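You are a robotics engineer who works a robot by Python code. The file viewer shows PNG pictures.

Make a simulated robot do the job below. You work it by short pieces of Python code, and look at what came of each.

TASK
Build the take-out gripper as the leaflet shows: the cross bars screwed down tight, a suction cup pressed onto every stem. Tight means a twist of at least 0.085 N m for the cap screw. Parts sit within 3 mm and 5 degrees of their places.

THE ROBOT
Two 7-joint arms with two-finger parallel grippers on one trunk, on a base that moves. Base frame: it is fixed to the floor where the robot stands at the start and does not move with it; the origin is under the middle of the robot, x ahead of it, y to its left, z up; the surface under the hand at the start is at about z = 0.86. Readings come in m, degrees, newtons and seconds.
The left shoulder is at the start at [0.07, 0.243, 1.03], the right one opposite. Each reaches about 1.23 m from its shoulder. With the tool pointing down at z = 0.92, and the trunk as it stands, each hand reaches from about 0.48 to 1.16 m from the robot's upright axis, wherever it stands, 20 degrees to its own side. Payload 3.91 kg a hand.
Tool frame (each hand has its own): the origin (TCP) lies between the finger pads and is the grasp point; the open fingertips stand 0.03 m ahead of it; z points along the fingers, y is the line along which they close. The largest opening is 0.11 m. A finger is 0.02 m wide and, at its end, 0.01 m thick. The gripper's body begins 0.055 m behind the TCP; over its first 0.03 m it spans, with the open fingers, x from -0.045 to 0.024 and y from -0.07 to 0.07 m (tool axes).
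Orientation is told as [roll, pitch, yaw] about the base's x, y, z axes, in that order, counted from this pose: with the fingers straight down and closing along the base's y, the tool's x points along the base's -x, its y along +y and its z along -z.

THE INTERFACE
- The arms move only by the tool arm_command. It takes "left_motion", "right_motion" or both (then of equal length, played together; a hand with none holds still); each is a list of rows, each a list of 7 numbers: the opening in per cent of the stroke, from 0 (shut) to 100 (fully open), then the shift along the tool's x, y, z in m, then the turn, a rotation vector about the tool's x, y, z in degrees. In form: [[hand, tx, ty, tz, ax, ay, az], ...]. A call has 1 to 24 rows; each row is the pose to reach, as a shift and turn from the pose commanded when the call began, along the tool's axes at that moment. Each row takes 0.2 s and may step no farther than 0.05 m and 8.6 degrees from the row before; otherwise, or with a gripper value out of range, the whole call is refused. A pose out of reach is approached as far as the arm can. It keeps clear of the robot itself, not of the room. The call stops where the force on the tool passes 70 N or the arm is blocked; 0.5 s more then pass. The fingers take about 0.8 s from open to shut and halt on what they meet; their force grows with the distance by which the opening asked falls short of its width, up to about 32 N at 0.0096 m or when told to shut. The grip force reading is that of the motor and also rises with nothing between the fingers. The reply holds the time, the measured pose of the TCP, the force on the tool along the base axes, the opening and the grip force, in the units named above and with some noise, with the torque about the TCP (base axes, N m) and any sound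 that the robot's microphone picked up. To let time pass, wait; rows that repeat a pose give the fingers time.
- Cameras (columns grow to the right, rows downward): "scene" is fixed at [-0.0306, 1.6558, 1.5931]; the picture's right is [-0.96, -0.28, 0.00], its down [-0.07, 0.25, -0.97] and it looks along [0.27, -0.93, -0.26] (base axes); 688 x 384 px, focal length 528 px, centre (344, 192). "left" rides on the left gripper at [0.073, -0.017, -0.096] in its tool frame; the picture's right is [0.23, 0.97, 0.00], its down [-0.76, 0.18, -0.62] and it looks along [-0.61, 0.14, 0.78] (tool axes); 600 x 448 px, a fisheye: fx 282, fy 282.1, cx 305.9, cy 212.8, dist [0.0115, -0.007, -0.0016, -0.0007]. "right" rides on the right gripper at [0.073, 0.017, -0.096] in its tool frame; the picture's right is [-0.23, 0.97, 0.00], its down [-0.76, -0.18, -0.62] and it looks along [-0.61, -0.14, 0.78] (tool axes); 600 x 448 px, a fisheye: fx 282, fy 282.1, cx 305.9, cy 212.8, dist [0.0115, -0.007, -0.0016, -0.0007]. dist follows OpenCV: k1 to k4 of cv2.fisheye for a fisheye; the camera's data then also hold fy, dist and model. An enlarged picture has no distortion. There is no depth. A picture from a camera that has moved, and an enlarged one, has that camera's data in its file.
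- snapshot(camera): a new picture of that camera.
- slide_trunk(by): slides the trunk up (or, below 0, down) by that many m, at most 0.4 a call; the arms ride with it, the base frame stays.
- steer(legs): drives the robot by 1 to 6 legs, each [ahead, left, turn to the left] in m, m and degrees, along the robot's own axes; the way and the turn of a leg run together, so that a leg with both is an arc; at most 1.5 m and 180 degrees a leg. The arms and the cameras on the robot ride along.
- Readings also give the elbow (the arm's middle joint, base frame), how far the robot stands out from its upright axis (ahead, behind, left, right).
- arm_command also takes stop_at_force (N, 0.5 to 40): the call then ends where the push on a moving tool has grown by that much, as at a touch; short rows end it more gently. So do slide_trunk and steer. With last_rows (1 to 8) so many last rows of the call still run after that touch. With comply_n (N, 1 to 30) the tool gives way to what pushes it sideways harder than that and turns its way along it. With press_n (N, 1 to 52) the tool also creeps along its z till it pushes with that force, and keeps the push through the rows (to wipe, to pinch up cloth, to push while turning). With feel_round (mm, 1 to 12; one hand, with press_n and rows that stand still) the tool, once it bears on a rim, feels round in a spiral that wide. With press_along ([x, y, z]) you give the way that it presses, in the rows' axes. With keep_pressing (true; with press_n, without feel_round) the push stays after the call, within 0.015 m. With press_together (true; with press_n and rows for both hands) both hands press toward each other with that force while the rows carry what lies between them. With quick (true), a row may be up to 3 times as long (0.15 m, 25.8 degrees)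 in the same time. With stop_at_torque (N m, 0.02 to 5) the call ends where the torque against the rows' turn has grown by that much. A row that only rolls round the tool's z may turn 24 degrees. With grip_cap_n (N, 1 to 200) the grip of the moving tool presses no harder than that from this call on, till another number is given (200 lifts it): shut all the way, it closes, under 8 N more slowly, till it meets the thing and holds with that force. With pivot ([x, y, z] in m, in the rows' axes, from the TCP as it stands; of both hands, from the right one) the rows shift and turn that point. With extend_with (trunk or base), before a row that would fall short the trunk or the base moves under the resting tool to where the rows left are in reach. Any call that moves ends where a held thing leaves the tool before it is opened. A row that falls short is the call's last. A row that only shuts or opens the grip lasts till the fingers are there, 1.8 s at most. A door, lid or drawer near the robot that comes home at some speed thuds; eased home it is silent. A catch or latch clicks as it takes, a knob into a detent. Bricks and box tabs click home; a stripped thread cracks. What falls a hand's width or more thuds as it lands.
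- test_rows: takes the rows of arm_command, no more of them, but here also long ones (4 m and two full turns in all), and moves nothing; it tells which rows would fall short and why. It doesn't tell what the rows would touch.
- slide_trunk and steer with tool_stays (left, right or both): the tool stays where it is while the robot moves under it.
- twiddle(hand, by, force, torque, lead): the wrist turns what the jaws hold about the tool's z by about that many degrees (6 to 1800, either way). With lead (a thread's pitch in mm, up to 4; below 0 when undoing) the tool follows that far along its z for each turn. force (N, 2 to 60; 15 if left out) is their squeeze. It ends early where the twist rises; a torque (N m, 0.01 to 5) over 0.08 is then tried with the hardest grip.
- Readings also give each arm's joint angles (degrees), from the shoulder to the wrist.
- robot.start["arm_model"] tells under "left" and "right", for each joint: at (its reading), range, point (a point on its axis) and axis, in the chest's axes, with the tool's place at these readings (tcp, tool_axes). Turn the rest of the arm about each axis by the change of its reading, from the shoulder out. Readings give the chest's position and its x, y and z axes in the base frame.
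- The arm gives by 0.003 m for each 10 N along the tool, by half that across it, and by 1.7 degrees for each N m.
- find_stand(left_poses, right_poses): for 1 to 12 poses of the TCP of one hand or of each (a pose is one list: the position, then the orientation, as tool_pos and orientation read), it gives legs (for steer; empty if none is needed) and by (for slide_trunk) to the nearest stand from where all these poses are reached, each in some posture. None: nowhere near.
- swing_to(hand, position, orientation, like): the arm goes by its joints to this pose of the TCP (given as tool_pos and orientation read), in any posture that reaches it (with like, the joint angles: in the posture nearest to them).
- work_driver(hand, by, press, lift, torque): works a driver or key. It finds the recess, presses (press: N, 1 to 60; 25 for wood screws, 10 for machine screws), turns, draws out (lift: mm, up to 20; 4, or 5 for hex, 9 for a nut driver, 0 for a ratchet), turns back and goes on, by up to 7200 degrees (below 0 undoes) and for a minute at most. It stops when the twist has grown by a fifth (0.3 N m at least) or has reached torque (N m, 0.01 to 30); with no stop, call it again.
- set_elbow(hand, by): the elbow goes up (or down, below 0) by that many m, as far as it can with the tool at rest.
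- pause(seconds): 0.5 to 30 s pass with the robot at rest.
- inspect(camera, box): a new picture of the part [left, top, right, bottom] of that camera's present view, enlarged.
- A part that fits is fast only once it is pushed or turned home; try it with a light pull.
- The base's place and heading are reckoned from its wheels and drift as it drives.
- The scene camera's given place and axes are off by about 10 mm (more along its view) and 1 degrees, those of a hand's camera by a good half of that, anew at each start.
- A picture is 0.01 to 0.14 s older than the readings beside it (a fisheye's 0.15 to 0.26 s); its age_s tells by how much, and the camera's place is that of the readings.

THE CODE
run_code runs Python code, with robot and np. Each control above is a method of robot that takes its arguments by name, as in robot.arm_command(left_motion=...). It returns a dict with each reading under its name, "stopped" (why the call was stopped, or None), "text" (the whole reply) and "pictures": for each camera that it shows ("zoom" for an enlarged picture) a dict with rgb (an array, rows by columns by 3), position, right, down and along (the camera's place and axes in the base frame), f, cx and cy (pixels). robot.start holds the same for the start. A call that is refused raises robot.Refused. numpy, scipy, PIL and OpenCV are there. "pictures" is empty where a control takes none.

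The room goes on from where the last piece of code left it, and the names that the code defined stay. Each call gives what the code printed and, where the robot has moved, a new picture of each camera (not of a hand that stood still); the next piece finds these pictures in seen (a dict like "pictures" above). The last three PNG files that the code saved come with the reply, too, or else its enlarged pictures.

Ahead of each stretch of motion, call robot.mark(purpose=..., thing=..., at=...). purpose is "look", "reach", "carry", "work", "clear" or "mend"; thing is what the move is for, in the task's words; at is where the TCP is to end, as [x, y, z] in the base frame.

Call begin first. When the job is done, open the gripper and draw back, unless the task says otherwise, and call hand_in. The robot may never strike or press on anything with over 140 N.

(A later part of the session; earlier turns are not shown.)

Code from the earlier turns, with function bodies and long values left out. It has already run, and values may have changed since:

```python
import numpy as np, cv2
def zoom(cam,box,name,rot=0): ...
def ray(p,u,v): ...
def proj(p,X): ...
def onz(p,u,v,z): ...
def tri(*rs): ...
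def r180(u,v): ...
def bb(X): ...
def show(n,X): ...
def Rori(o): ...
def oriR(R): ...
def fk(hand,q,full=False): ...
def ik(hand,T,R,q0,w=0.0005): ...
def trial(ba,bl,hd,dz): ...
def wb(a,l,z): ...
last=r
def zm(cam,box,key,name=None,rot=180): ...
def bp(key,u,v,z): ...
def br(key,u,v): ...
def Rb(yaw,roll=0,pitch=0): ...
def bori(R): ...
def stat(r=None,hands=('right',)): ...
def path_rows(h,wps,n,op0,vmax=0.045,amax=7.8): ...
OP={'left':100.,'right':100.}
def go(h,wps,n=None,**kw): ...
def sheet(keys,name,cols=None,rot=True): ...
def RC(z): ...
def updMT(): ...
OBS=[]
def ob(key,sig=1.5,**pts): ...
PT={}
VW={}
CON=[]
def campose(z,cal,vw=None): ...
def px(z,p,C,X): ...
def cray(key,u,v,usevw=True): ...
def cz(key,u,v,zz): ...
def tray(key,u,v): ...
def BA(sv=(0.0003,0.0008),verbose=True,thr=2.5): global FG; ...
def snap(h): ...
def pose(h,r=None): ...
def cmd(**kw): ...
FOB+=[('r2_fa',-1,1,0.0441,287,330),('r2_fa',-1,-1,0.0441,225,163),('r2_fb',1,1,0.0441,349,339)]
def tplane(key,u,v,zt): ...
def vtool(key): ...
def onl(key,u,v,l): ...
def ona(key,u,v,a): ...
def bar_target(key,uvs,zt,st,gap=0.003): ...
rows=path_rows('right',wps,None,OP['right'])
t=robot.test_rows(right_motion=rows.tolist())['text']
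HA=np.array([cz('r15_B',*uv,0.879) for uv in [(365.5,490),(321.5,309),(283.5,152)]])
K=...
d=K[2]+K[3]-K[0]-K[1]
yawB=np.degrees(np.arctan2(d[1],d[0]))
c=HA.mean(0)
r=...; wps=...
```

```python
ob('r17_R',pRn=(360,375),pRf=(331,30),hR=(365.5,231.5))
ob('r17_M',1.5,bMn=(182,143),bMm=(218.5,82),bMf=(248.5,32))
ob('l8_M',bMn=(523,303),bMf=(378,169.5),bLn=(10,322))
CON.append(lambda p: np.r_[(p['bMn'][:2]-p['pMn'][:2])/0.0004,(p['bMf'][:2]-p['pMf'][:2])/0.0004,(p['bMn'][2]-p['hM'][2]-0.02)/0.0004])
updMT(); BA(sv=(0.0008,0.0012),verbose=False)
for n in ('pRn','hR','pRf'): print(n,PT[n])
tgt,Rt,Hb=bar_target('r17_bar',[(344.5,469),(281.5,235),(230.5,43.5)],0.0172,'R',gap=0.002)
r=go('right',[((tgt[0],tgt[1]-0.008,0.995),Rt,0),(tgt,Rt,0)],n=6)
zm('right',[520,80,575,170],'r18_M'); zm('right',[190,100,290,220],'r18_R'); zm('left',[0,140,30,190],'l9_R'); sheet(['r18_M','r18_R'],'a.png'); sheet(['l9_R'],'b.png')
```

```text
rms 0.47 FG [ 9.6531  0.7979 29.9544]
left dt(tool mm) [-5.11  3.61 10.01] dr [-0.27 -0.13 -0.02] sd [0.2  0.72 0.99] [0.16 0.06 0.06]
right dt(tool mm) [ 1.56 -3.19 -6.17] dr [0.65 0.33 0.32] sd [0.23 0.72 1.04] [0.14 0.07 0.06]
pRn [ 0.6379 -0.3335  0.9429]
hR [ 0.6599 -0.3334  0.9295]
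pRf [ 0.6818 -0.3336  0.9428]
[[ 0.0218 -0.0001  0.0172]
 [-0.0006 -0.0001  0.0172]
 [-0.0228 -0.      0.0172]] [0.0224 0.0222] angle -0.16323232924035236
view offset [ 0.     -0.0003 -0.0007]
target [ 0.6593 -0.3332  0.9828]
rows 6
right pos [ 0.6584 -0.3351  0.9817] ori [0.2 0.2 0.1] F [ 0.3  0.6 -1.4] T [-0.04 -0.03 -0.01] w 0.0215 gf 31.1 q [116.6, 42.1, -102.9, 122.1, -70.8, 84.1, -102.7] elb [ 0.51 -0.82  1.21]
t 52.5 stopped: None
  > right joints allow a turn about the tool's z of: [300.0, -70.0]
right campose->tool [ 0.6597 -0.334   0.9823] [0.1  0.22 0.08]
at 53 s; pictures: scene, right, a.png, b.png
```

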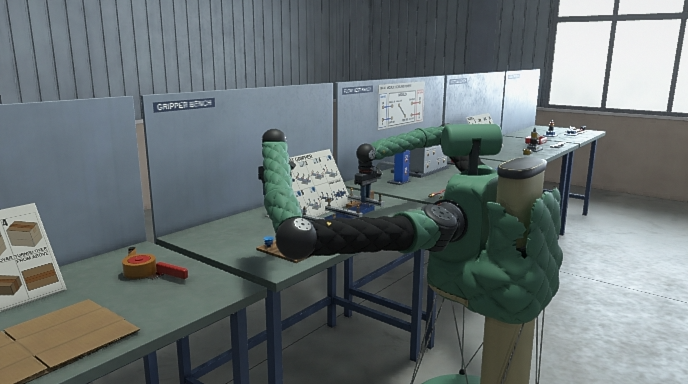

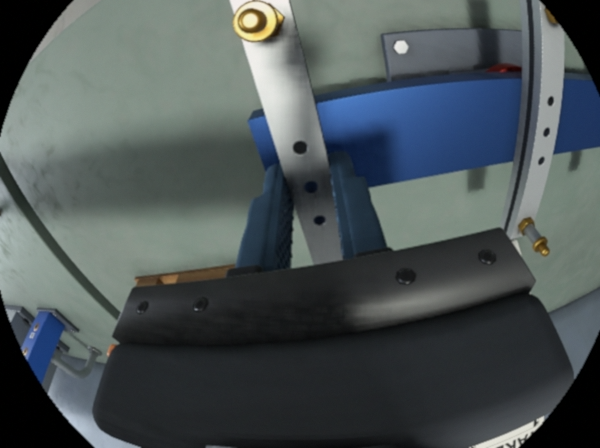

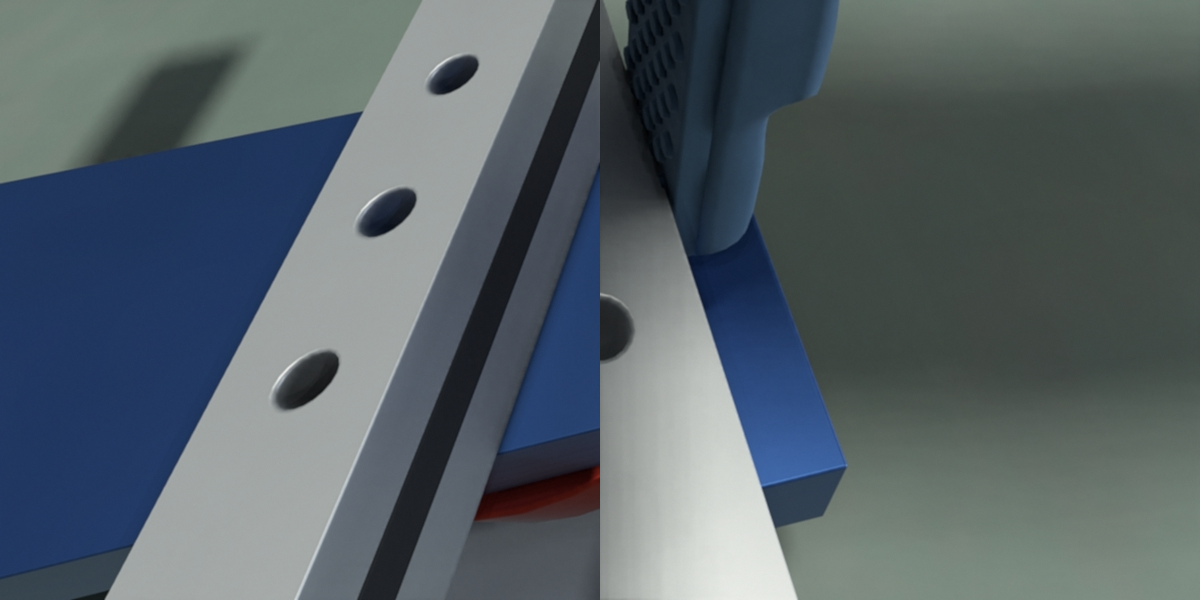

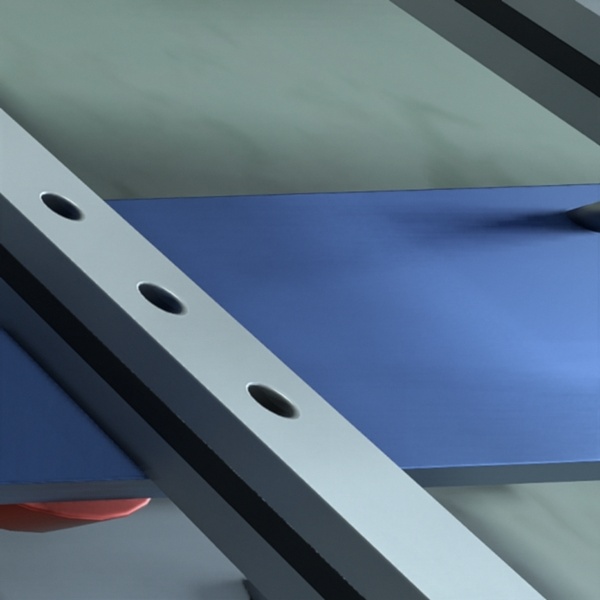

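```python
ob('r18_M',bMn=(305.5,379.5),bMm=(386.5,212),bMf=(452.5,74.5)); ob('r18_R',pk3=(246,465))
ob('l9_R',2,bMn=(273,401),bMm=(162,298.5),bMf=(62.5,206.5))
updMT(); BA(sv=(0.0008,0.0012),verbose=False)
p,R=vtool('r18_M'); print(bb(p),bori(R), VW['r18'])
print('holes',np.array([bb(p+R@h) for h in Hb])); print(np.array([PT[n] for n in ('pRn','hR','pRf')]))
```

```text
rms 0.46 FG [ 9.6542  0.7972 29.9596]
left dt(tool mm) [-5.1   3.6  10.04] dr [-0.28 -0.13 -0.02] sd [0.2  0.72 0.98] [0.16 0.06 0.06]
right dt(tool mm) [ 1.63 -3.23 -6.14] dr [0.64 0.34 0.32] sd [0.23 0.71 1.04] [0.14 0.07 0.06]
[ 0.6588 -0.3337  0.9828] [0.1334 0.2266 0.0619] [-0.0007  0.0007  0.0006  0.0005  0.     -0.0003]
holes [[ 0.6369 -0.3338  0.9657]
 [ 0.6593 -0.3337  0.9656]
 [ 0.6815 -0.3336  0.9656]]
[[ 0.638  -0.3336  0.9429]
 [ 0.66   -0.3335  0.9295]
 [ 0.6819 -0.3336  0.9427]]
at 53 s; pictures: none, as the robot has not moved
```

```python
rows=[[0,-0.0008,0.0001,z,0,0,0] for z in (0.0015,0.003,0.005,0.008,0.011,0.014,0.0165,0.018)]
r=cmd(right_motion=rows,stop_at_force=15)
zm('right',[258,128,358,228],'r19_bar'); zm('right',[190,100,290,220],'r19_R'); sheet(['r19_bar','r19_R'],'a.png')
```

```text
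right pos [ 0.659  -0.3347  0.9656] ori [ 0.2  0.2 -0. ] F [2.6 2.8 0.8] T [ 0.07  0.01 -0.05] w 0.0215 gf 31.6 q [115.3, 42.2, -103.4, 122.5, -72.3, 83.3, -102.4] elb [ 0.51 -0.82  1.2 ]
t 54.6 stopped: None
  > right joints allow a turn about the tool's z of: [290.0, -70.0]
right campose->tool [ 0.6609 -0.3358  0.9666] [ 0.24  0.2  -0.01]
at 55 s; pictures: scene, right, a.png
```

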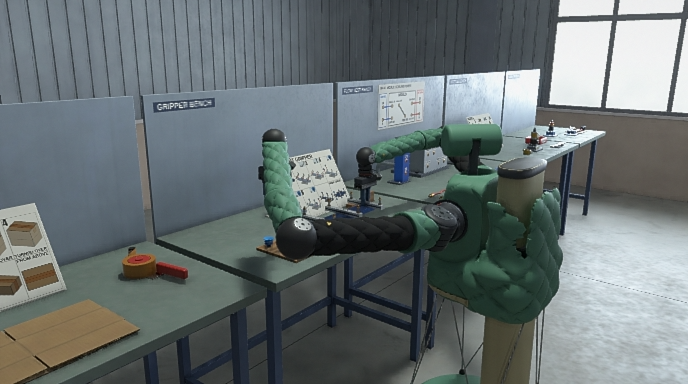

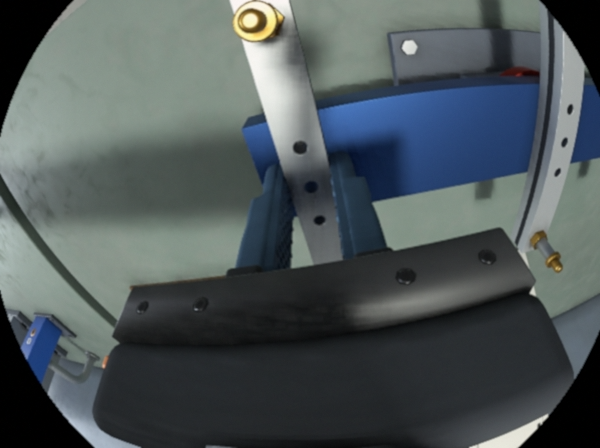

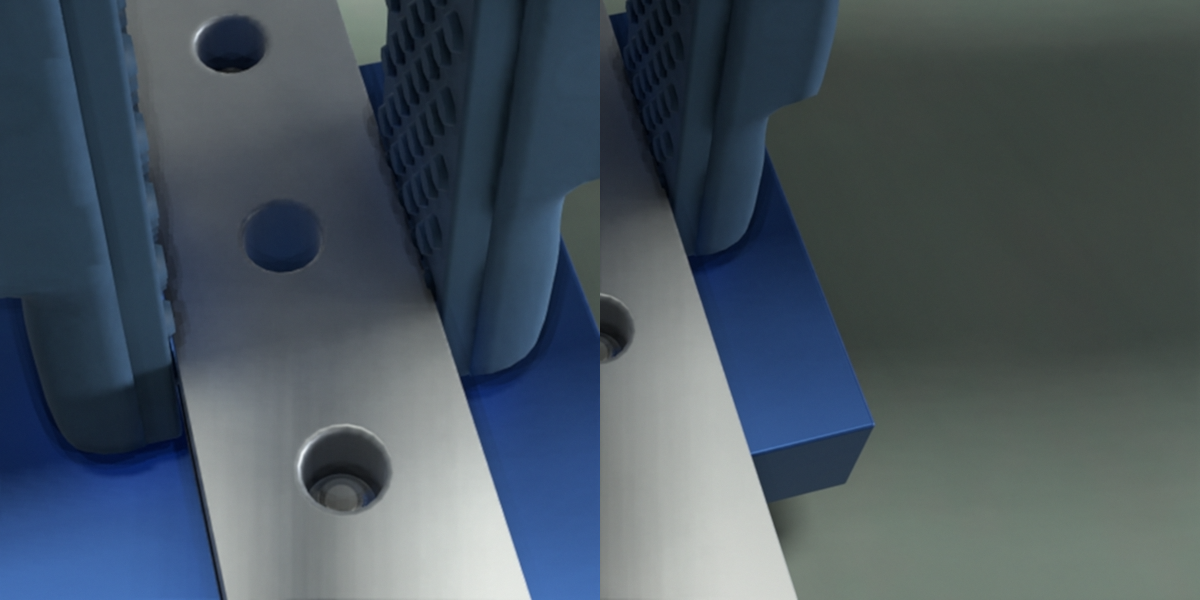

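```python
for a,b in [((204,153),(428,344)),((30,185),(251,302)),((77,250),(231,361))]:
    X,e=tri(cray('r0_key',*a),cray('lf3',*b)); print('leaflet',bb(X),e)
print('handle r0',[ona('r0_key',*uv,0.83) for uv in [(223,219),(236,200),(250,242),(452,190),(430,165),(440,210)]])
print('handle r1',[ona('r1_bars',*uv,0.83) for uv in [(237,367),(330,398),(480,129),(543,165)]])
print('handle l0',[ona('l0_bars',*uv,0.83) for uv in [(287,468),(298,510),(571,585),(550,537)]])
print('screw head',[cz('r3_screws',*uv,0.896) for uv in [(172,405),(270,338),(220,374),(200,352),(243,398)]])
print([ona('r3_screws',*uv,PT['s2'][0]) for uv in [(220,374),(262,372),(322,380)]])
zm('scene',[345,135,400,215],'sc3','a.png')
def shift(h,P): pass
```

```text
leaflet [ 0.908  -0.4902  0.9395] [np.float64(0.0006152605042850185), np.float64(0.0006152605042849769)]
leaflet [ 0.9066 -0.4145  0.9401] [np.float64(0.0008201099496199204), np.float64(0.0008201099496197722)]
leaflet [ 0.8877 -0.4148  0.9066] [np.float64(0.0008606582406438221), np.float64(0.0008606582406438439)]
handle r0 [array([ 0.83  , -0.5584,  0.9818]), array([ 0.83  , -0.5714,  0.9927]), array([ 0.83  , -0.5546,  0.9624]), array([ 0.83  , -0.643 ,  0.9728]), array([ 0.83  , -0.6458,  0.9927]), array([ 0.83  , -0.6304,  0.9599])]
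handle r1 [array([ 0.83  , -0.5605,  0.9875]), array([ 0.83 , -0.56 ,  0.966]), array([ 0.83  , -0.6341,  0.988 ]), array([ 0.83  , -0.6398,  0.9644])]
handle l0 [array([ 0.83  , -0.504 ,  1.0393]), array([ 0.83  , -0.6614,  0.837 ]), array([ 0.83  , -0.7388,  0.8874]), array([ 0.83  , -0.5563,  1.0572])]
screw head [array([ 0.8329, -0.4848,  0.896 ]), array([ 0.8277, -0.493 ,  0.896 ]), array([ 0.8303, -0.4886,  0.896 ]), array([ 0.8351, -0.49  ,  0.896 ]), array([ 0.825 , -0.4871,  0.896 ])]
[array([ 0.8314, -0.4884,  0.895 ]), array([ 0.8314, -0.489 ,  0.8902]), array([ 0.8314, -0.4887,  0.8813])]
at 55 s; pictures: a.png
```

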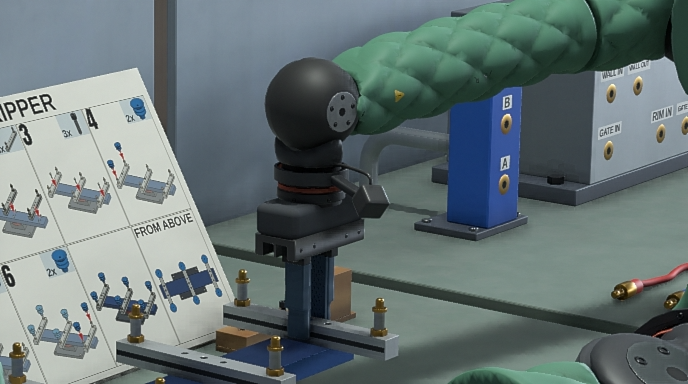

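```python
robot.mark(purpose='clear',thing='cross bar',at=wb(0.66,-0.337,1.0).tolist())
r=cmd(right_motion=[[32,0,0,-0.001,0,0,0]])
s=PT['s1']; print(PT['s1'],PT['s2'],PT['s3'])
robot.mark(purpose='reach',thing='cap screw',at=wb(s[0],s[1],0.92).tolist())
wps=[((0.661,-0.337,1.0),Rb(-2),32),((0.70,-0.39,1.02),Rb(-30),26),((0.80,-0.445,0.99),Rb(-78),22),((s[0],s[1],0.945),Rb(-90),22)]
rows=path_rows('right',wps,None,OP['right']); t=robot.test_rows(right_motion=rows.tolist())['text']; print(len(rows),t)
if 'every row' in t:
    r=cmd(right_motion=rows)
    zm('right',[258,110,358,210],'r20_s','a.png')
```

```text
right pos [ 0.6593 -0.3345  0.9653] ori [ 0.1  0.3 -0. ] F [-0.8 -0.2  0.4] T [0.01 0.01 0.  ] w 0.0351 gf 0.0 q [115.3, 42.1, -103.4, 122.4, -72.3, 83.3, -102.4] elb [ 0.51 -0.82  1.21]
t 55.2 stopped: None
  > right joints allow a turn about the tool's z of: [290.0, -70.0]
right campose->tool [ 0.6611 -0.3356  0.9663] [ 0.17  0.28 -0.01]
[ 0.8309 -0.4532  0.895 ] [ 0.8314 -0.4884  0.8949] [ 0.8315 -0.5236  0.8953]
16 every row is in reach
right pos [ 0.8302 -0.4519  0.9454] ori [  0.3  -0.3 -89.9] F [-0.2  0.3 -0.8] T [0.   0.   0.03] w 0.0243 gf 0.0 q [117.9, 43.6, -115.6, 102.5, -72.4, 80.4, -36.5] elb [ 0.49 -0.83  1.21]
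t 58.8 stopped: None
  > right joints allow a turn about the tool's z of: [220.0, -130.0]
right campose->tool [ 0.8293 -0.4523  0.9466] [  0.24  -0.35 -89.91]
at 59 s; pictures: scene, right, a.png
```

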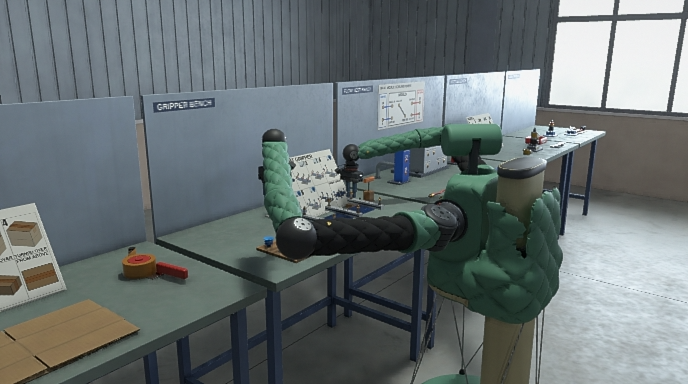

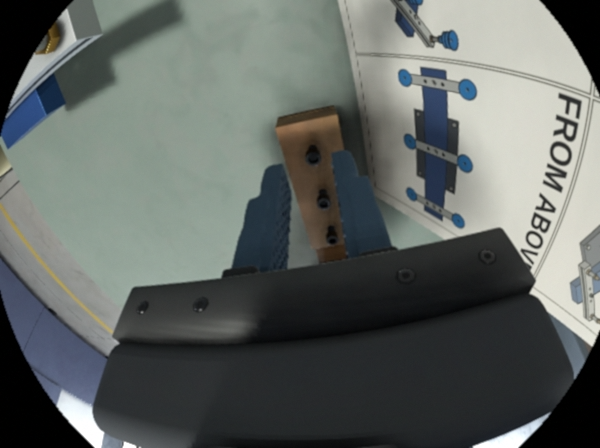

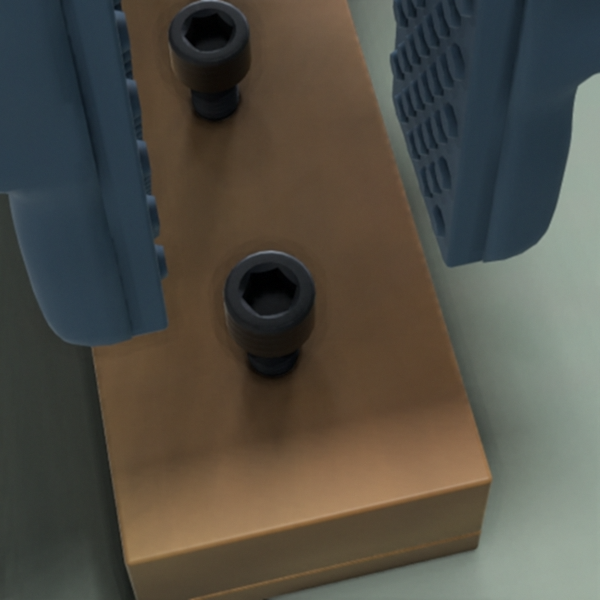

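```python
ob('r20_s',s1=(269.5,290.5),s2=(209.5,31.5),w1=(491,479),w4=(127,563))
FOB+=[('r20_s',-1,1,0.0242,449,268),('r20_s',1,1,0.0242,168,328)]
updMT(); BA(sv=(0.0008,0.0012),verbose=False)
for n in ('s1','s2','s3','w1','w4'): print(n,PT[n])
p,R=vtool('r20_s'); print(bb(p),bori(R)); X=R.T@(wb(*PT['s1'])-p); print('screw in tool',X)
print('dia',np.linalg.norm(tplane('r20_s',224.5,292,X[2])-tplane('r20_s',315,290,X[2])))
def taxis(key,u,v,x):
    o,d=tray(key,u,v); return o+d*(x-o[0])/d[0]
print('head near top edge',taxis('r20_s',270,329,X[0]+0.005),'head near bottom edge',taxis('r20_s',272,356,X[0]+0.005),'hole near edge',taxis('r20_s',273,378,X[0]+0.0033))
```

```text
rms 0.47 FG [ 9.6822  0.8786 29.9497]
left dt(tool mm) [-4.93  3.54  9.85] dr [-0.31 -0.12 -0.  ] sd [0.2  0.71 0.93] [0.15 0.06 0.06]
right dt(tool mm) [ 1.98 -3.12 -6.19] dr [0.59 0.34 0.33] sd [0.22 0.71 0.98] [0.14 0.07 0.06]
s1 [ 0.8309 -0.4535  0.8955]
s2 [ 0.8308 -0.4885  0.8956]
s3 [ 0.8314 -0.5237  0.8957]
w1 [ 0.8112 -0.4341  0.8801]
w4 [ 0.8507 -0.4339  0.8809]
[ 0.8289 -0.4509  0.9463] [  0.2247  -0.3287 -89.885 ]
screw in tool [-0.0023  0.0017  0.0508]
dia 0.009550592948054165
head near top edge [0.0027 0.0027 0.0493] head near bottom edge [0.0027 0.0027 0.0557] hole near edge [0.001  0.0025 0.0651]
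at 59 s; pictures: none, as the robot has not moved
```

```python
def lin(h,d,n,op=None,rot=(0,0,0)):
    "n eased rows to shift d (tool axes)"
    op=OP[h] if op is None else op
    k=np.arange(1,n+1); v=np.minimum(np.minimum(k,n+1-k),2.); s=np.cumsum(v)/v.sum()
    return [[OP[h]+(op-OP[h])*x,*(np.array(d)*x),*(np.array(rot)*x)] for x in s]
rows=[[22,-0.0012,0.0009,0.005,0,0,0],[21,-0.0023,0.0017,0.014,0,0,0],[20,-0.0023,0.0017,0.022,0,0,0],[19,-0.0023,0.0017,0.026,0,0,0]]
r=cmd(right_motion=rows)
zm('right',[258,128,358,228],'r21_s','a.png')
```

```text
right pos [ 0.8303 -0.4557  0.9183] ori [  0.4   0.1 -89.8] F [-0.3 -0.9  0. ] T [-0.    0.01  0.01] w 0.0213 gf 0.1 q [116.2, 44.1, -116.0, 103.0, -74.0, 78.7, -36.4] elb [ 0.5  -0.83  1.2 ]
t 60.1 stopped: None
  > right joints allow a turn about the tool's z of: [220.0, -130.0]
right campose->tool [ 0.8297 -0.4547  0.9186] [  0.34  -0.   -89.72]
at 60 s; pictures: scene, right, a.png
```

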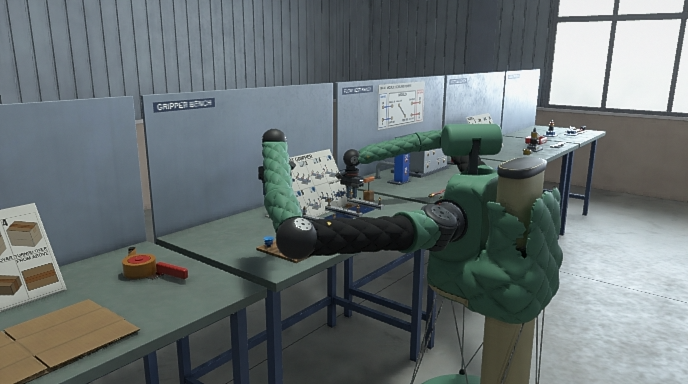

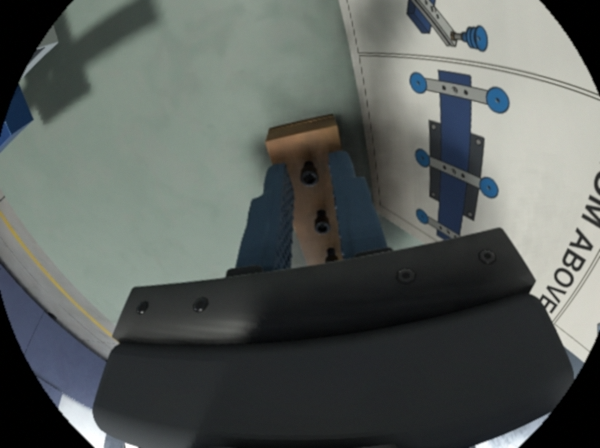

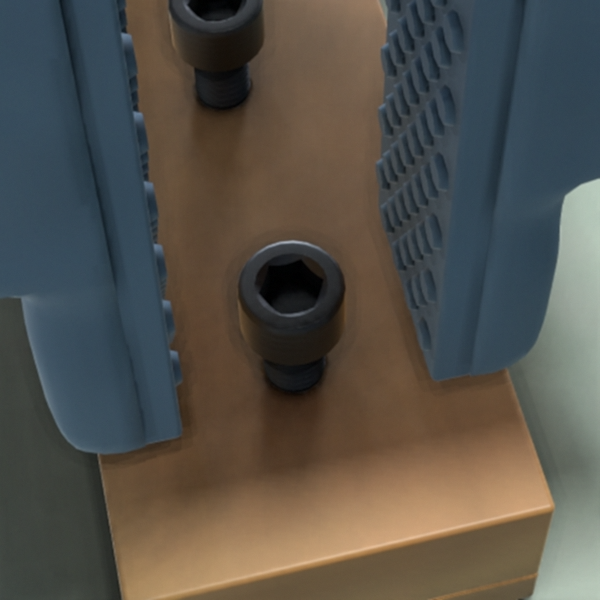

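```python
ob('r21_s',s1=(291.5,286.5),w1=(553,508))
FOB+=[('r21_s',-1,1,0.0212,433,382),('r21_s',1,1,0.0212,183,437),('r21_s',-1,-1,0.0212,377,206)]
updMT(); BA(sv=(0.0008,0.0012),verbose=False)
p,R=vtool('r21_s'); X=R.T@(wb(*PT['s1'])-p); print(PT['s1'],'screw in tool',X)
for zt in (0.022,0.023,0.024,0.025): print(zt,tplane('r21_s',291.5,286.5,zt),np.linalg.norm(tplane('r21_s',238,288,zt)-tplane('r21_s',345,285,zt)))
```

```text
rms 0.47 FG [ 9.7119  0.8889 29.9625]
left dt(tool mm) [-4.94  3.57  9.79] dr [-0.29 -0.13 -0.  ] sd [0.2  0.71 0.9 ] [0.15 0.06 0.06]
right dt(tool mm) [ 1.99 -3.09 -6.27] dr [0.59 0.34 0.33] sd [0.22 0.71 0.94] [0.14 0.07 0.06]
[ 0.8306 -0.4535  0.8957] screw in tool [ 0.0012 -0.0004  0.023 ]
0.022 [ 0.0018 -0.0003  0.022 ] 0.009469203824094139
0.023 [ 0.0012 -0.0004  0.023 ] 0.00954552753137408
0.024 [ 0.0006 -0.0005  0.024 ] 0.009621851238654019
0.025 [-0.     -0.0007  0.025 ] 0.00969817494593396
at 60 s; pictures: none, as the robot has not moved
```

```python
r=cmd(right_motion=[[12,0.0009,-0.0003,-0.0007,0,0,0],[0,0.001,-0.0004,-0.0008,0,0,0],[0,0.001,-0.0004,-0.0008,0,0,0],[0,0.001,-0.0004,-0.0008,0,0,0]])
zm('right',[258,128,358,228],'r22_s')
if 0.005<r['right_width']<0.012:
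    h=PT['bLm']; p0=bb(pose('right')[0]); o0=bori(pose('right')[1]); R0=pose('right')[1]
    robot.mark(purpose='carry',thing='cap screw',at=wb(h[0],h[1],0.98).tolist())
    wps=[((p0[0],p0[1],0.955),R0,0),((p0[0]-0.012,p0[1]+0.002,0.99),R0,0),((0.71,-0.41,1.035),R0,0),((0.662,-0.27,1.035),R0,0),((h[0],h[1]-0.002,1.02),Rb(-90),0)]
    r=go('right',wps)
    zm('right',[255,95,355,195],'r23_s'); zm('left',[60,95,125,165],'l10_L'); sheet(['r22_s','r23_s'],'a.png'); sheet(['l10_L'],'b.png')
```

```text
right pos [ 0.8304 -0.4547  0.9204] ori [  0.3  -0.2 -89.7] F [ 0.1 -0.9  0.4] T [-0.03 -0.01  0.01] w 0.0089 gf 32.0 q [116.2, 44.0, -116.0, 103.0, -73.9, 78.8, -36.3] elb [ 0.5  -0.83  1.2 ]
t 61.1 stopped: None
  > right joints allow a turn about the tool's z of: [220.0, -130.0]
right campose->tool [ 0.8304 -0.4535  0.9212] [  0.43  -0.01 -89.84]
rows 16
right pos [ 0.6615 -0.0166  1.019 ] ori [ -0.2   0.  -89.9] F [-0.6  0.6 -0.4] T [-0.01 -0.05  0.01] w 0.0089 gf 32.4 q [121.9, 6.9, -103.9, 99.8, -59.9, 76.5, -4.2] elb [ 0.58 -0.51  1.31]
t 64.7 stopped: None
  > right joints allow a turn about the tool's z of: [210.0, -170.0]
right campose->tool [ 0.6597 -0.0166  1.0192] [ -0.19  -0.   -89.85]
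at 65 s; pictures: scene, right, a.png, b.png
```

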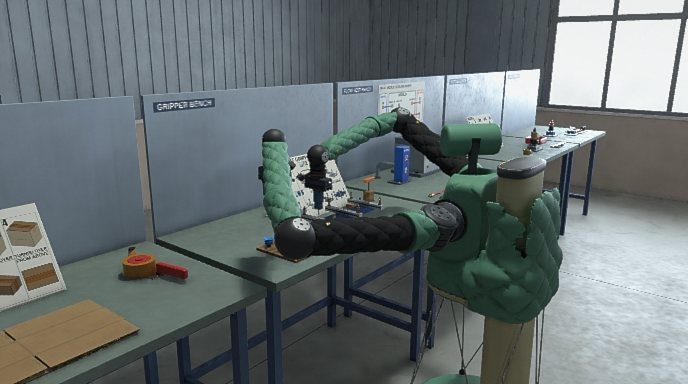

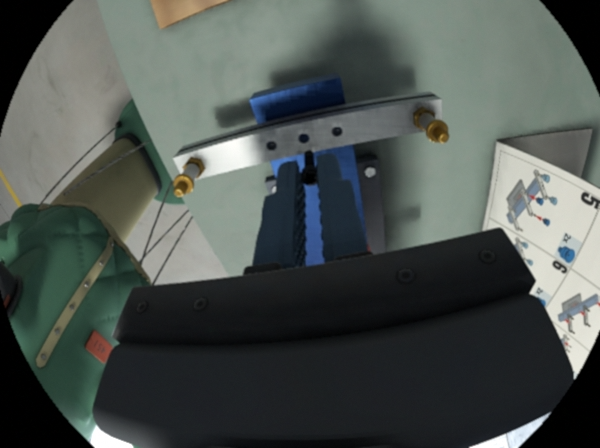

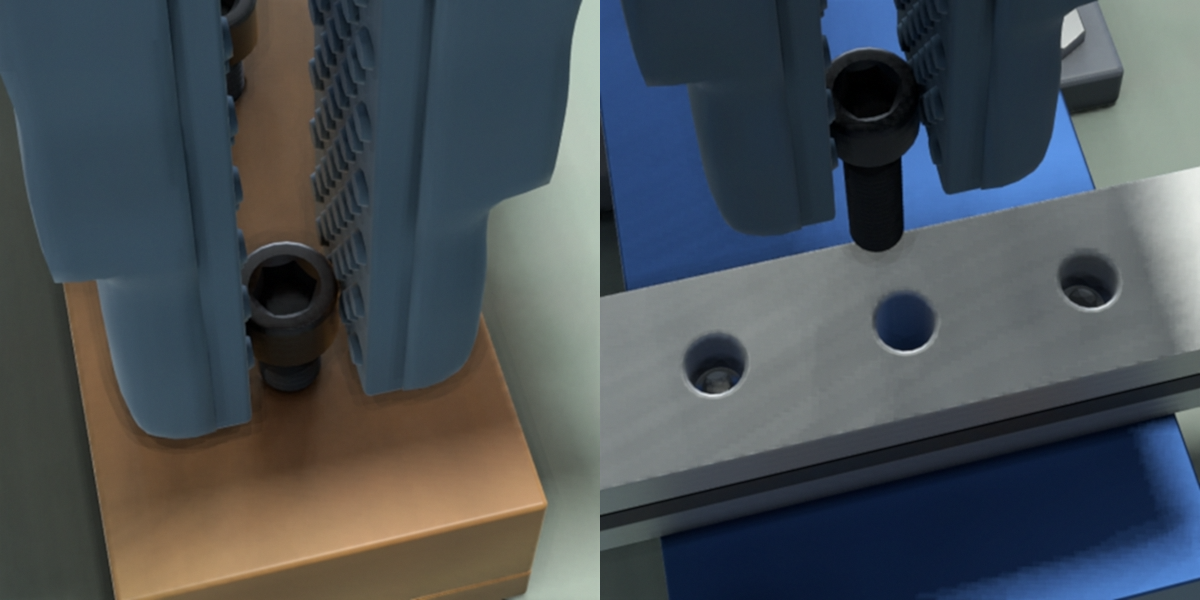

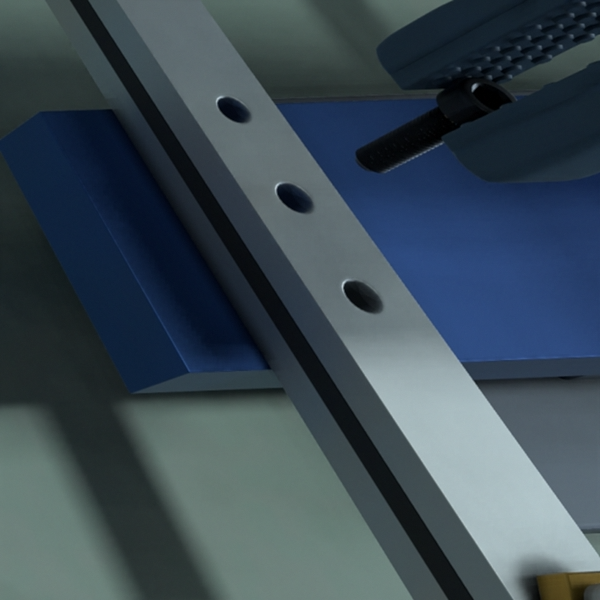

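```python
ob('r23_s',bLf=(115.5,364),bLm=(305.5,321),bLn=(489,281),X23h=(271,89)); ob('r23_s',3,X23t=(276,228))
ob('l10_L',bLn=(363,296.5),bLm=(295,198),bLf=(233.5,109.5),pk1=(189,373),pk2=(42,112),X23h=(489,94)); ob('l10_L',3,X23t=(374,159))
updMT(); BA(sv=(0.0008,0.0012),verbose=False)
p,R=vtool('r23_s'); print(bb(p),bori(R))
for n in ('X23h','X23t','bLm','hL'): print(n,PT[n],'tool',R.T@(wb(*PT[n])-p))
print(taxis('r23_s',276,228,0.0),taxis('r23_s',271,89,0))
```

```text
rms 0.48 FG [ 9.7114  0.8781 29.9537]
left dt(tool mm) [-4.87  3.51  9.85] dr [-0.33 -0.11  0.01] sd [0.2  0.7  0.89] [0.14 0.06 0.06]
right dt(tool mm) [ 2.02 -3.07 -6.14] dr [0.55 0.36 0.34] sd [0.22 0.7  0.93] [0.13 0.07 0.06]
[ 0.6606 -0.0188  1.0192] [ -0.1915  -0.0427 -89.8321]
X23h [ 0.6604 -0.0173  0.997 ] tool [ 0.0015 -0.0001  0.0222]
X23t [ 0.66   -0.0179  0.9678] tool [ 0.0009 -0.0004  0.0514]
bLm [ 0.6579 -0.0142  0.9499] tool [ 0.0047 -0.0024  0.0692]
hL [ 0.6583 -0.0141  0.9298] tool [ 0.0047 -0.002   0.0893]
[ 0.     -0.0003  0.0537] [ 0.     -0.0004  0.0247]
at 65 s; pictures: none, as the robot has not moved
```

```python
r=cmd(right_motion=[[0,0.002,-0.001,0.004,0,0,0],[0,0.0038,-0.002,0.0105,0,0,0],[0,0.004,-0.0021,0.014,0,0,0]])
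zm('right',[255,105,355,205],'r24_s'); zm('left',[70,110,110,150],'l11_L'); sheet(['r24_s','l11_L'],'a.png')
```

```text
right pos [ 0.6587 -0.0121  1.0046] ori [ -0.1   0.  -89.9] F [ 0.1  1.6 -0.5] T [ 0.   -0.01  0.02] w 0.0089 gf 31.7 q [121.8, 6.3, -104.9, 100.2, -60.1, 75.0, -3.8] elb [ 0.59 -0.5   1.31]
t 65.7 stopped: None
  > right joints allow a turn about the tool's z of: [200.0, -170.0]
right campose->tool [ 0.6562 -0.013   1.0039] [ -0.14   0.1  -89.84]
at 66 s; pictures: scene, right, a.png
```

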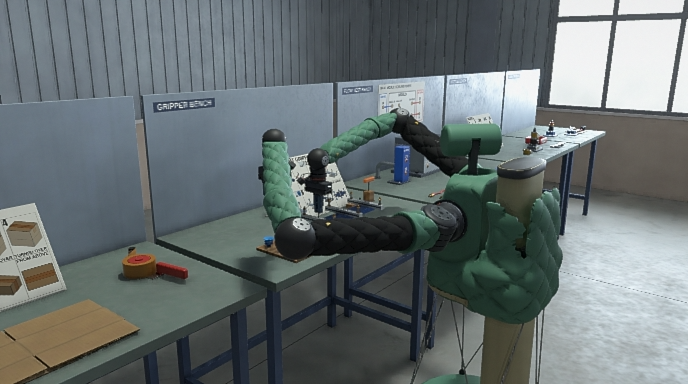

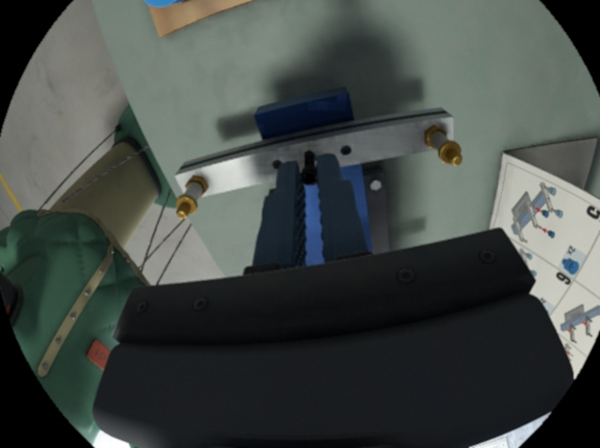

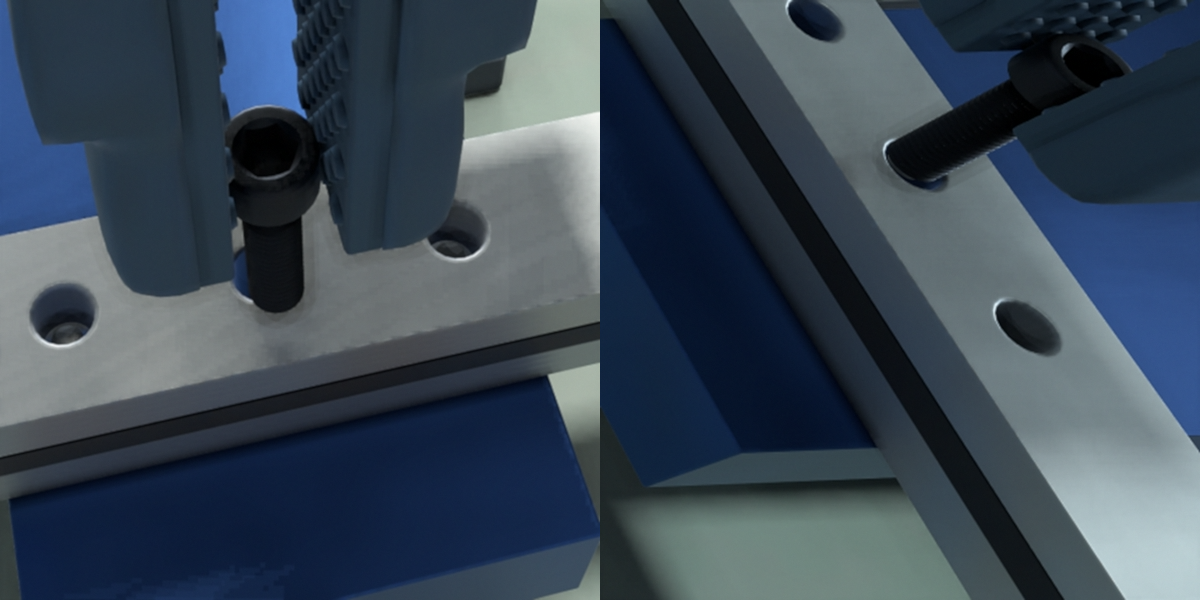

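```python
ob('r24_s',bLf=(63.5,314),bLn=(457,229),X24h=(271,147),pk2=(12,499)); ob('r24_s',3,X24t=(276,289))
OBS[:]=[o for o in OBS if not(o[0]=='r24_s' and o[1]=='pk2')]
ob('l11_L',2.5,bLn=(427,326),bLf=(215,18),pk1=(142,453),X24h=(494,64)); ob('l11_L',4,X24t=(312,160))
updMT(); BA(sv=(0.0008,0.0012),verbose=False)
p,R=vtool('r24_s'); print(bb(p),bori(R))
for n in ('X24h','X24t','bLm','hL'): print(n,PT[n],'tool',R.T@(wb(*PT[n])-p))
```

```text
rms 0.49 FG [ 9.7257  0.9195 29.9591]
left dt(tool mm) [-4.85  3.52  9.71] dr [-0.3  -0.12  0.01] sd [0.2  0.69 0.89] [0.13 0.06 0.06]
right dt(tool mm) [ 2.15 -2.97 -6.35] dr [0.55 0.35 0.33] sd [0.22 0.7  0.92] [0.13 0.07 0.06]
[ 0.6574 -0.0118  1.0043] [ -0.1229   0.1096 -89.8403]
X24h [ 0.6574 -0.0092  0.9839] tool [0.0026 0.0001 0.0204]
X24t [ 0.6571 -0.0102  0.9536] tool [ 0.0015 -0.0002  0.0507]
bLm [ 0.6577 -0.0143  0.9501] tool [-0.0025  0.0005  0.0542]
hL [ 0.6581 -0.0142  0.93  ] tool [-0.0025  0.0009  0.0742]
at 66 s; pictures: none, as the robot has not moved
```

```python
r=cmd(right_motion=[[0,-0.0018,0.0005,-0.0005,0,0,0],[0,-0.0028,0.0007,-0.0005,0,0,0],[0,-0.0028,0.0007,-0.0005,0,0,0]])
zm('right',[255,105,355,205],'r25_s'); zm('left',[70,110,110,150],'l12_L'); sheet(['r25_s','l12_L'],'a.png')
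```

```text
right pos [ 0.6589 -0.0149  1.0061] ori [ -0.1   0.  -89.9] F [-0.1  1.  -0.5] T [0.01 0.   0.  ] w 0.0089 gf 31.6 q [121.8, 6.5, -104.9, 100.3, -60.1, 75.1, -3.9] elb [ 0.58 -0.5   1.31]
t 66.4 stopped: None
  > right joints allow a turn about the tool's z of: [210.0, -170.0]
right campose->tool [ 0.6587 -0.0147  1.0045] [ -0.12  -0.02 -89.9 ]
at 66 s; pictures: scene, a.png
```

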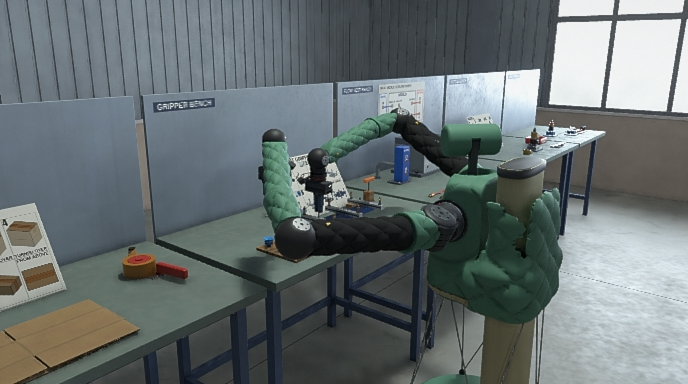

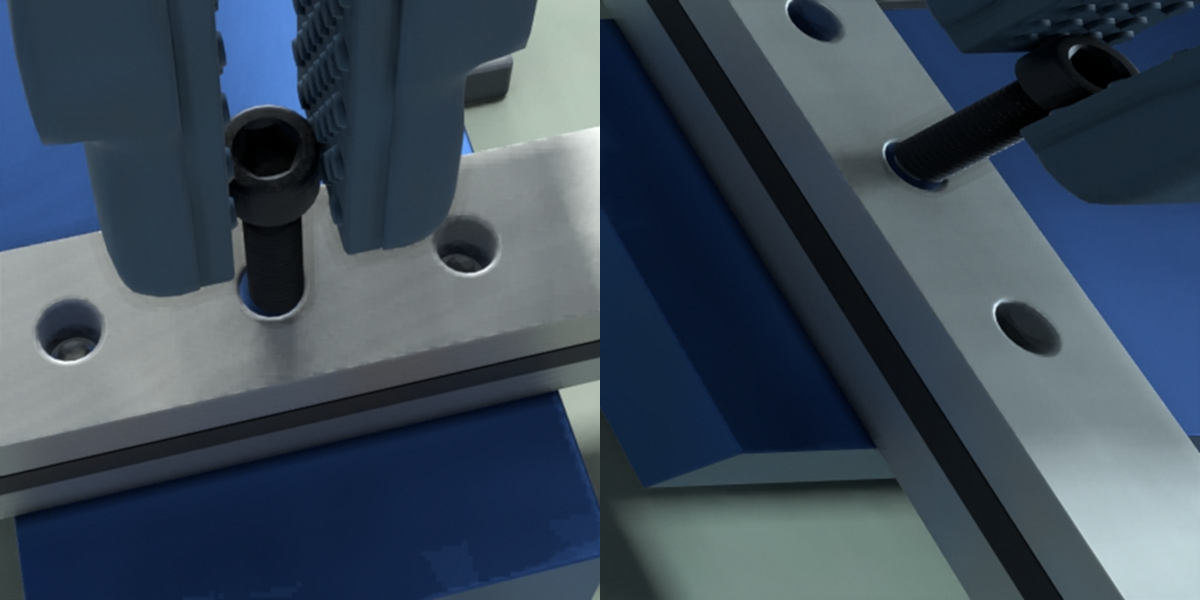

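```python
rows=[[0,-0.0006,0.0004,z,0,0,0] for z in (0.0005,0.002,0.004,0.007,0.011,0.015,0.018,0.020,0.0215,0.0228)]
r=cmd(right_motion=rows,stop_at_force=6)
zm('right',[255,128,355,228],'r26_s'); zm('left',[70,110,110,150],'l13_L'); sheet(['r26_s','l13_L'],'a.png')
```

```text
right pos [ 0.659  -0.0165  0.9847] ori [ -0.1   0.  -89.9] F [ 1.9  1.4 -1.8] T [ 0.06 -0.01 -0.01] w 0.0089 gf 32.0 q [120.8, 6.4, -105.7, 101.2, -61.6, 73.8, -3.1] elb [ 0.59 -0.5   1.3 ]
t 69.0 stopped: stopped in row 10 (right hand): the force on the tool changed by as much as was asked; the commanded pose now lies on the row's line, as far along as the tool got
  > right joints allow a turn about the tool's z of: [200.0, -170.0]
  > stopped in row 10 (right hand): the force on the tool changed by as much as was asked; the commanded pose now lies on the row's line, as far along as the tool got
right campose->tool [ 0.6581 -0.0151  0.9838] [ -0.01   0.   -89.9 ]
at 69 s; pictures: scene, right, a.png
```

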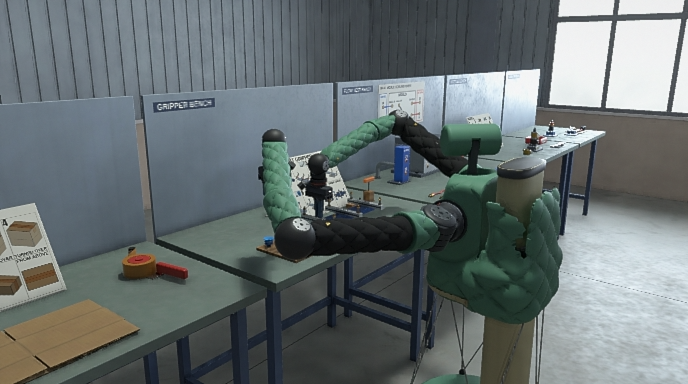

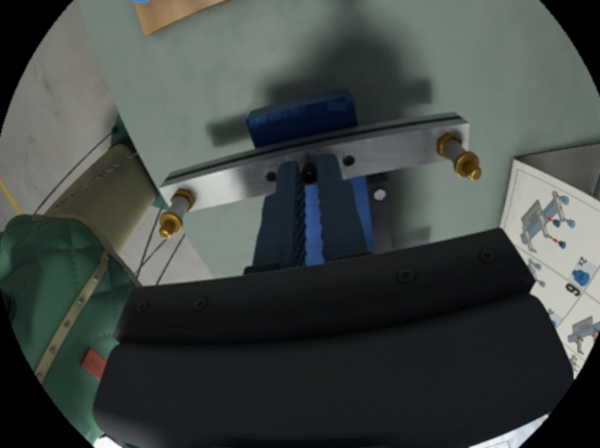

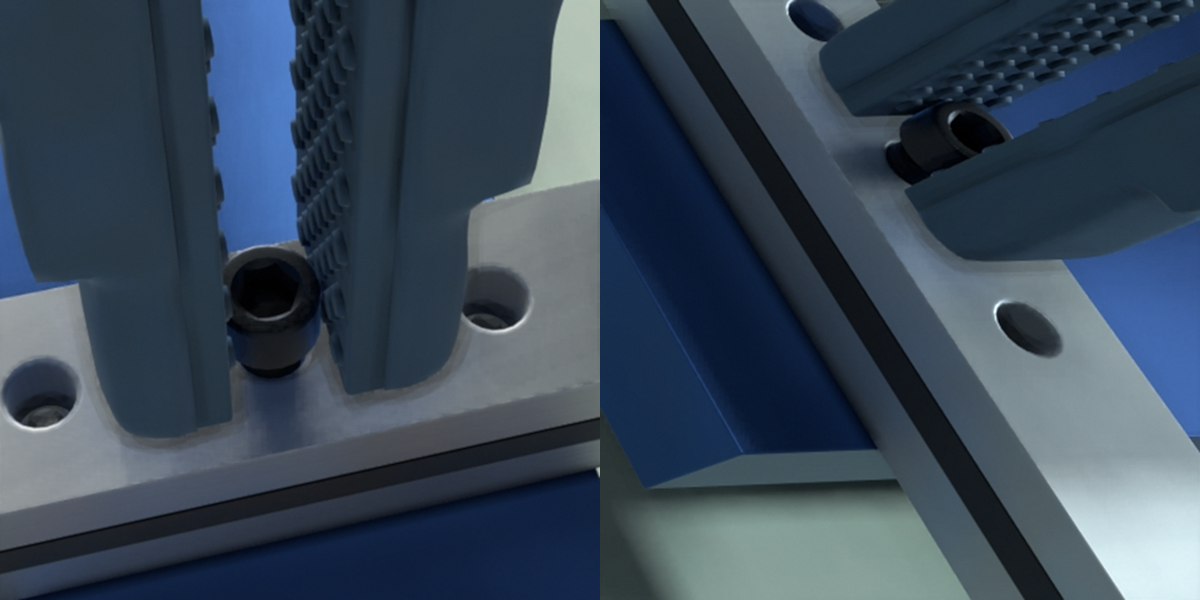

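```python
robot.mark(purpose='work',thing='cap screw',at=wb(0.658,-0.0145,0.981).tolist())
def tw(h='right',**kw):
    global last
    r=robot.twiddle(hand=h,**kw); last=r; stat(r,[h]); snap(h); OP[h]=r[h+'_width']/0.11*100; return r
r=tw(by=720,lead=1.0)
zm('right',[255,128,355,228],'r27_s'); zm('left',[70,110,110,150],'l14_L'); sheet(['r27_s','l14_L'],'a.png')
```

```text
right pos [ 0.6595 -0.0144  0.9825] ori [ 0.1  0.2 89.6] F [-0.6  0.8  0.4] T [-0.02  0.01 -0.01] w 0.0165 gf 0.0 q [129.7, 2.8, -115.3, 101.0, -51.6, 65.1, 171.5] elb [ 0.55 -0.47  1.37]
t 105.4 stopped: None
  > fingers rolled: 720.0
  > strokes: 5
right campose->tool [ 0.6582 -0.0136  0.9825] [ 0.1   0.13 89.41]
at 105 s; pictures: scene, right, a.png
```

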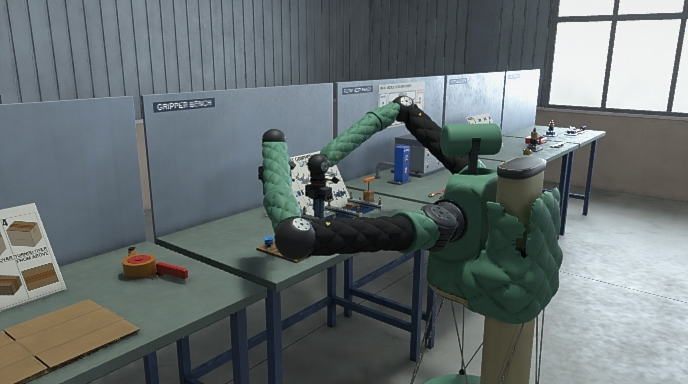

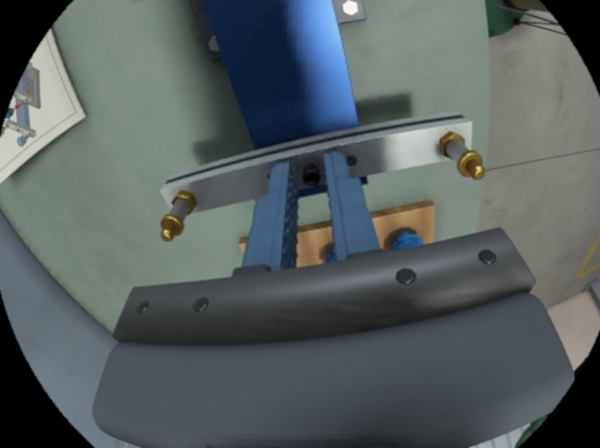

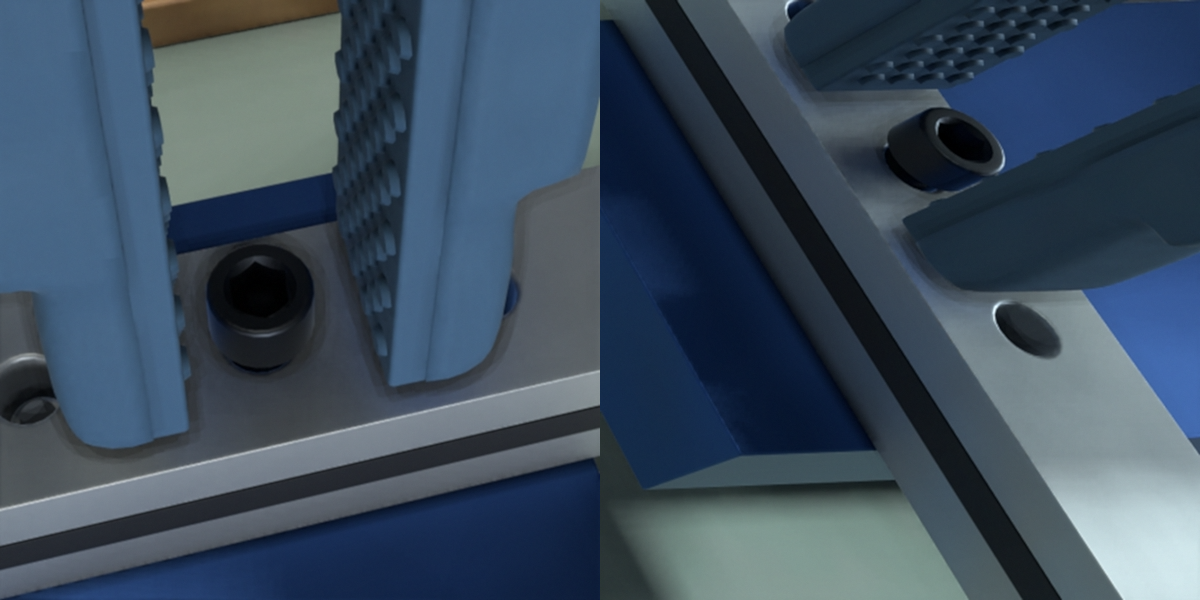

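```python
zm('right',[140,165,220,250],'r27_f'); zm('right',[425,105,505,190],'r27_n'); zm('left',[30,45,95,110],'l14_n'); zm('left',[85,150,135,210],'l14_f'); zm('left',[60,95,125,165],'l14_L2')
sheet(['r27_f','r27_n'],'a.png'); sheet(['l14_f','l14_n'],'b.png')
```

```text
at 105 s; pictures: a.png, b.png
```

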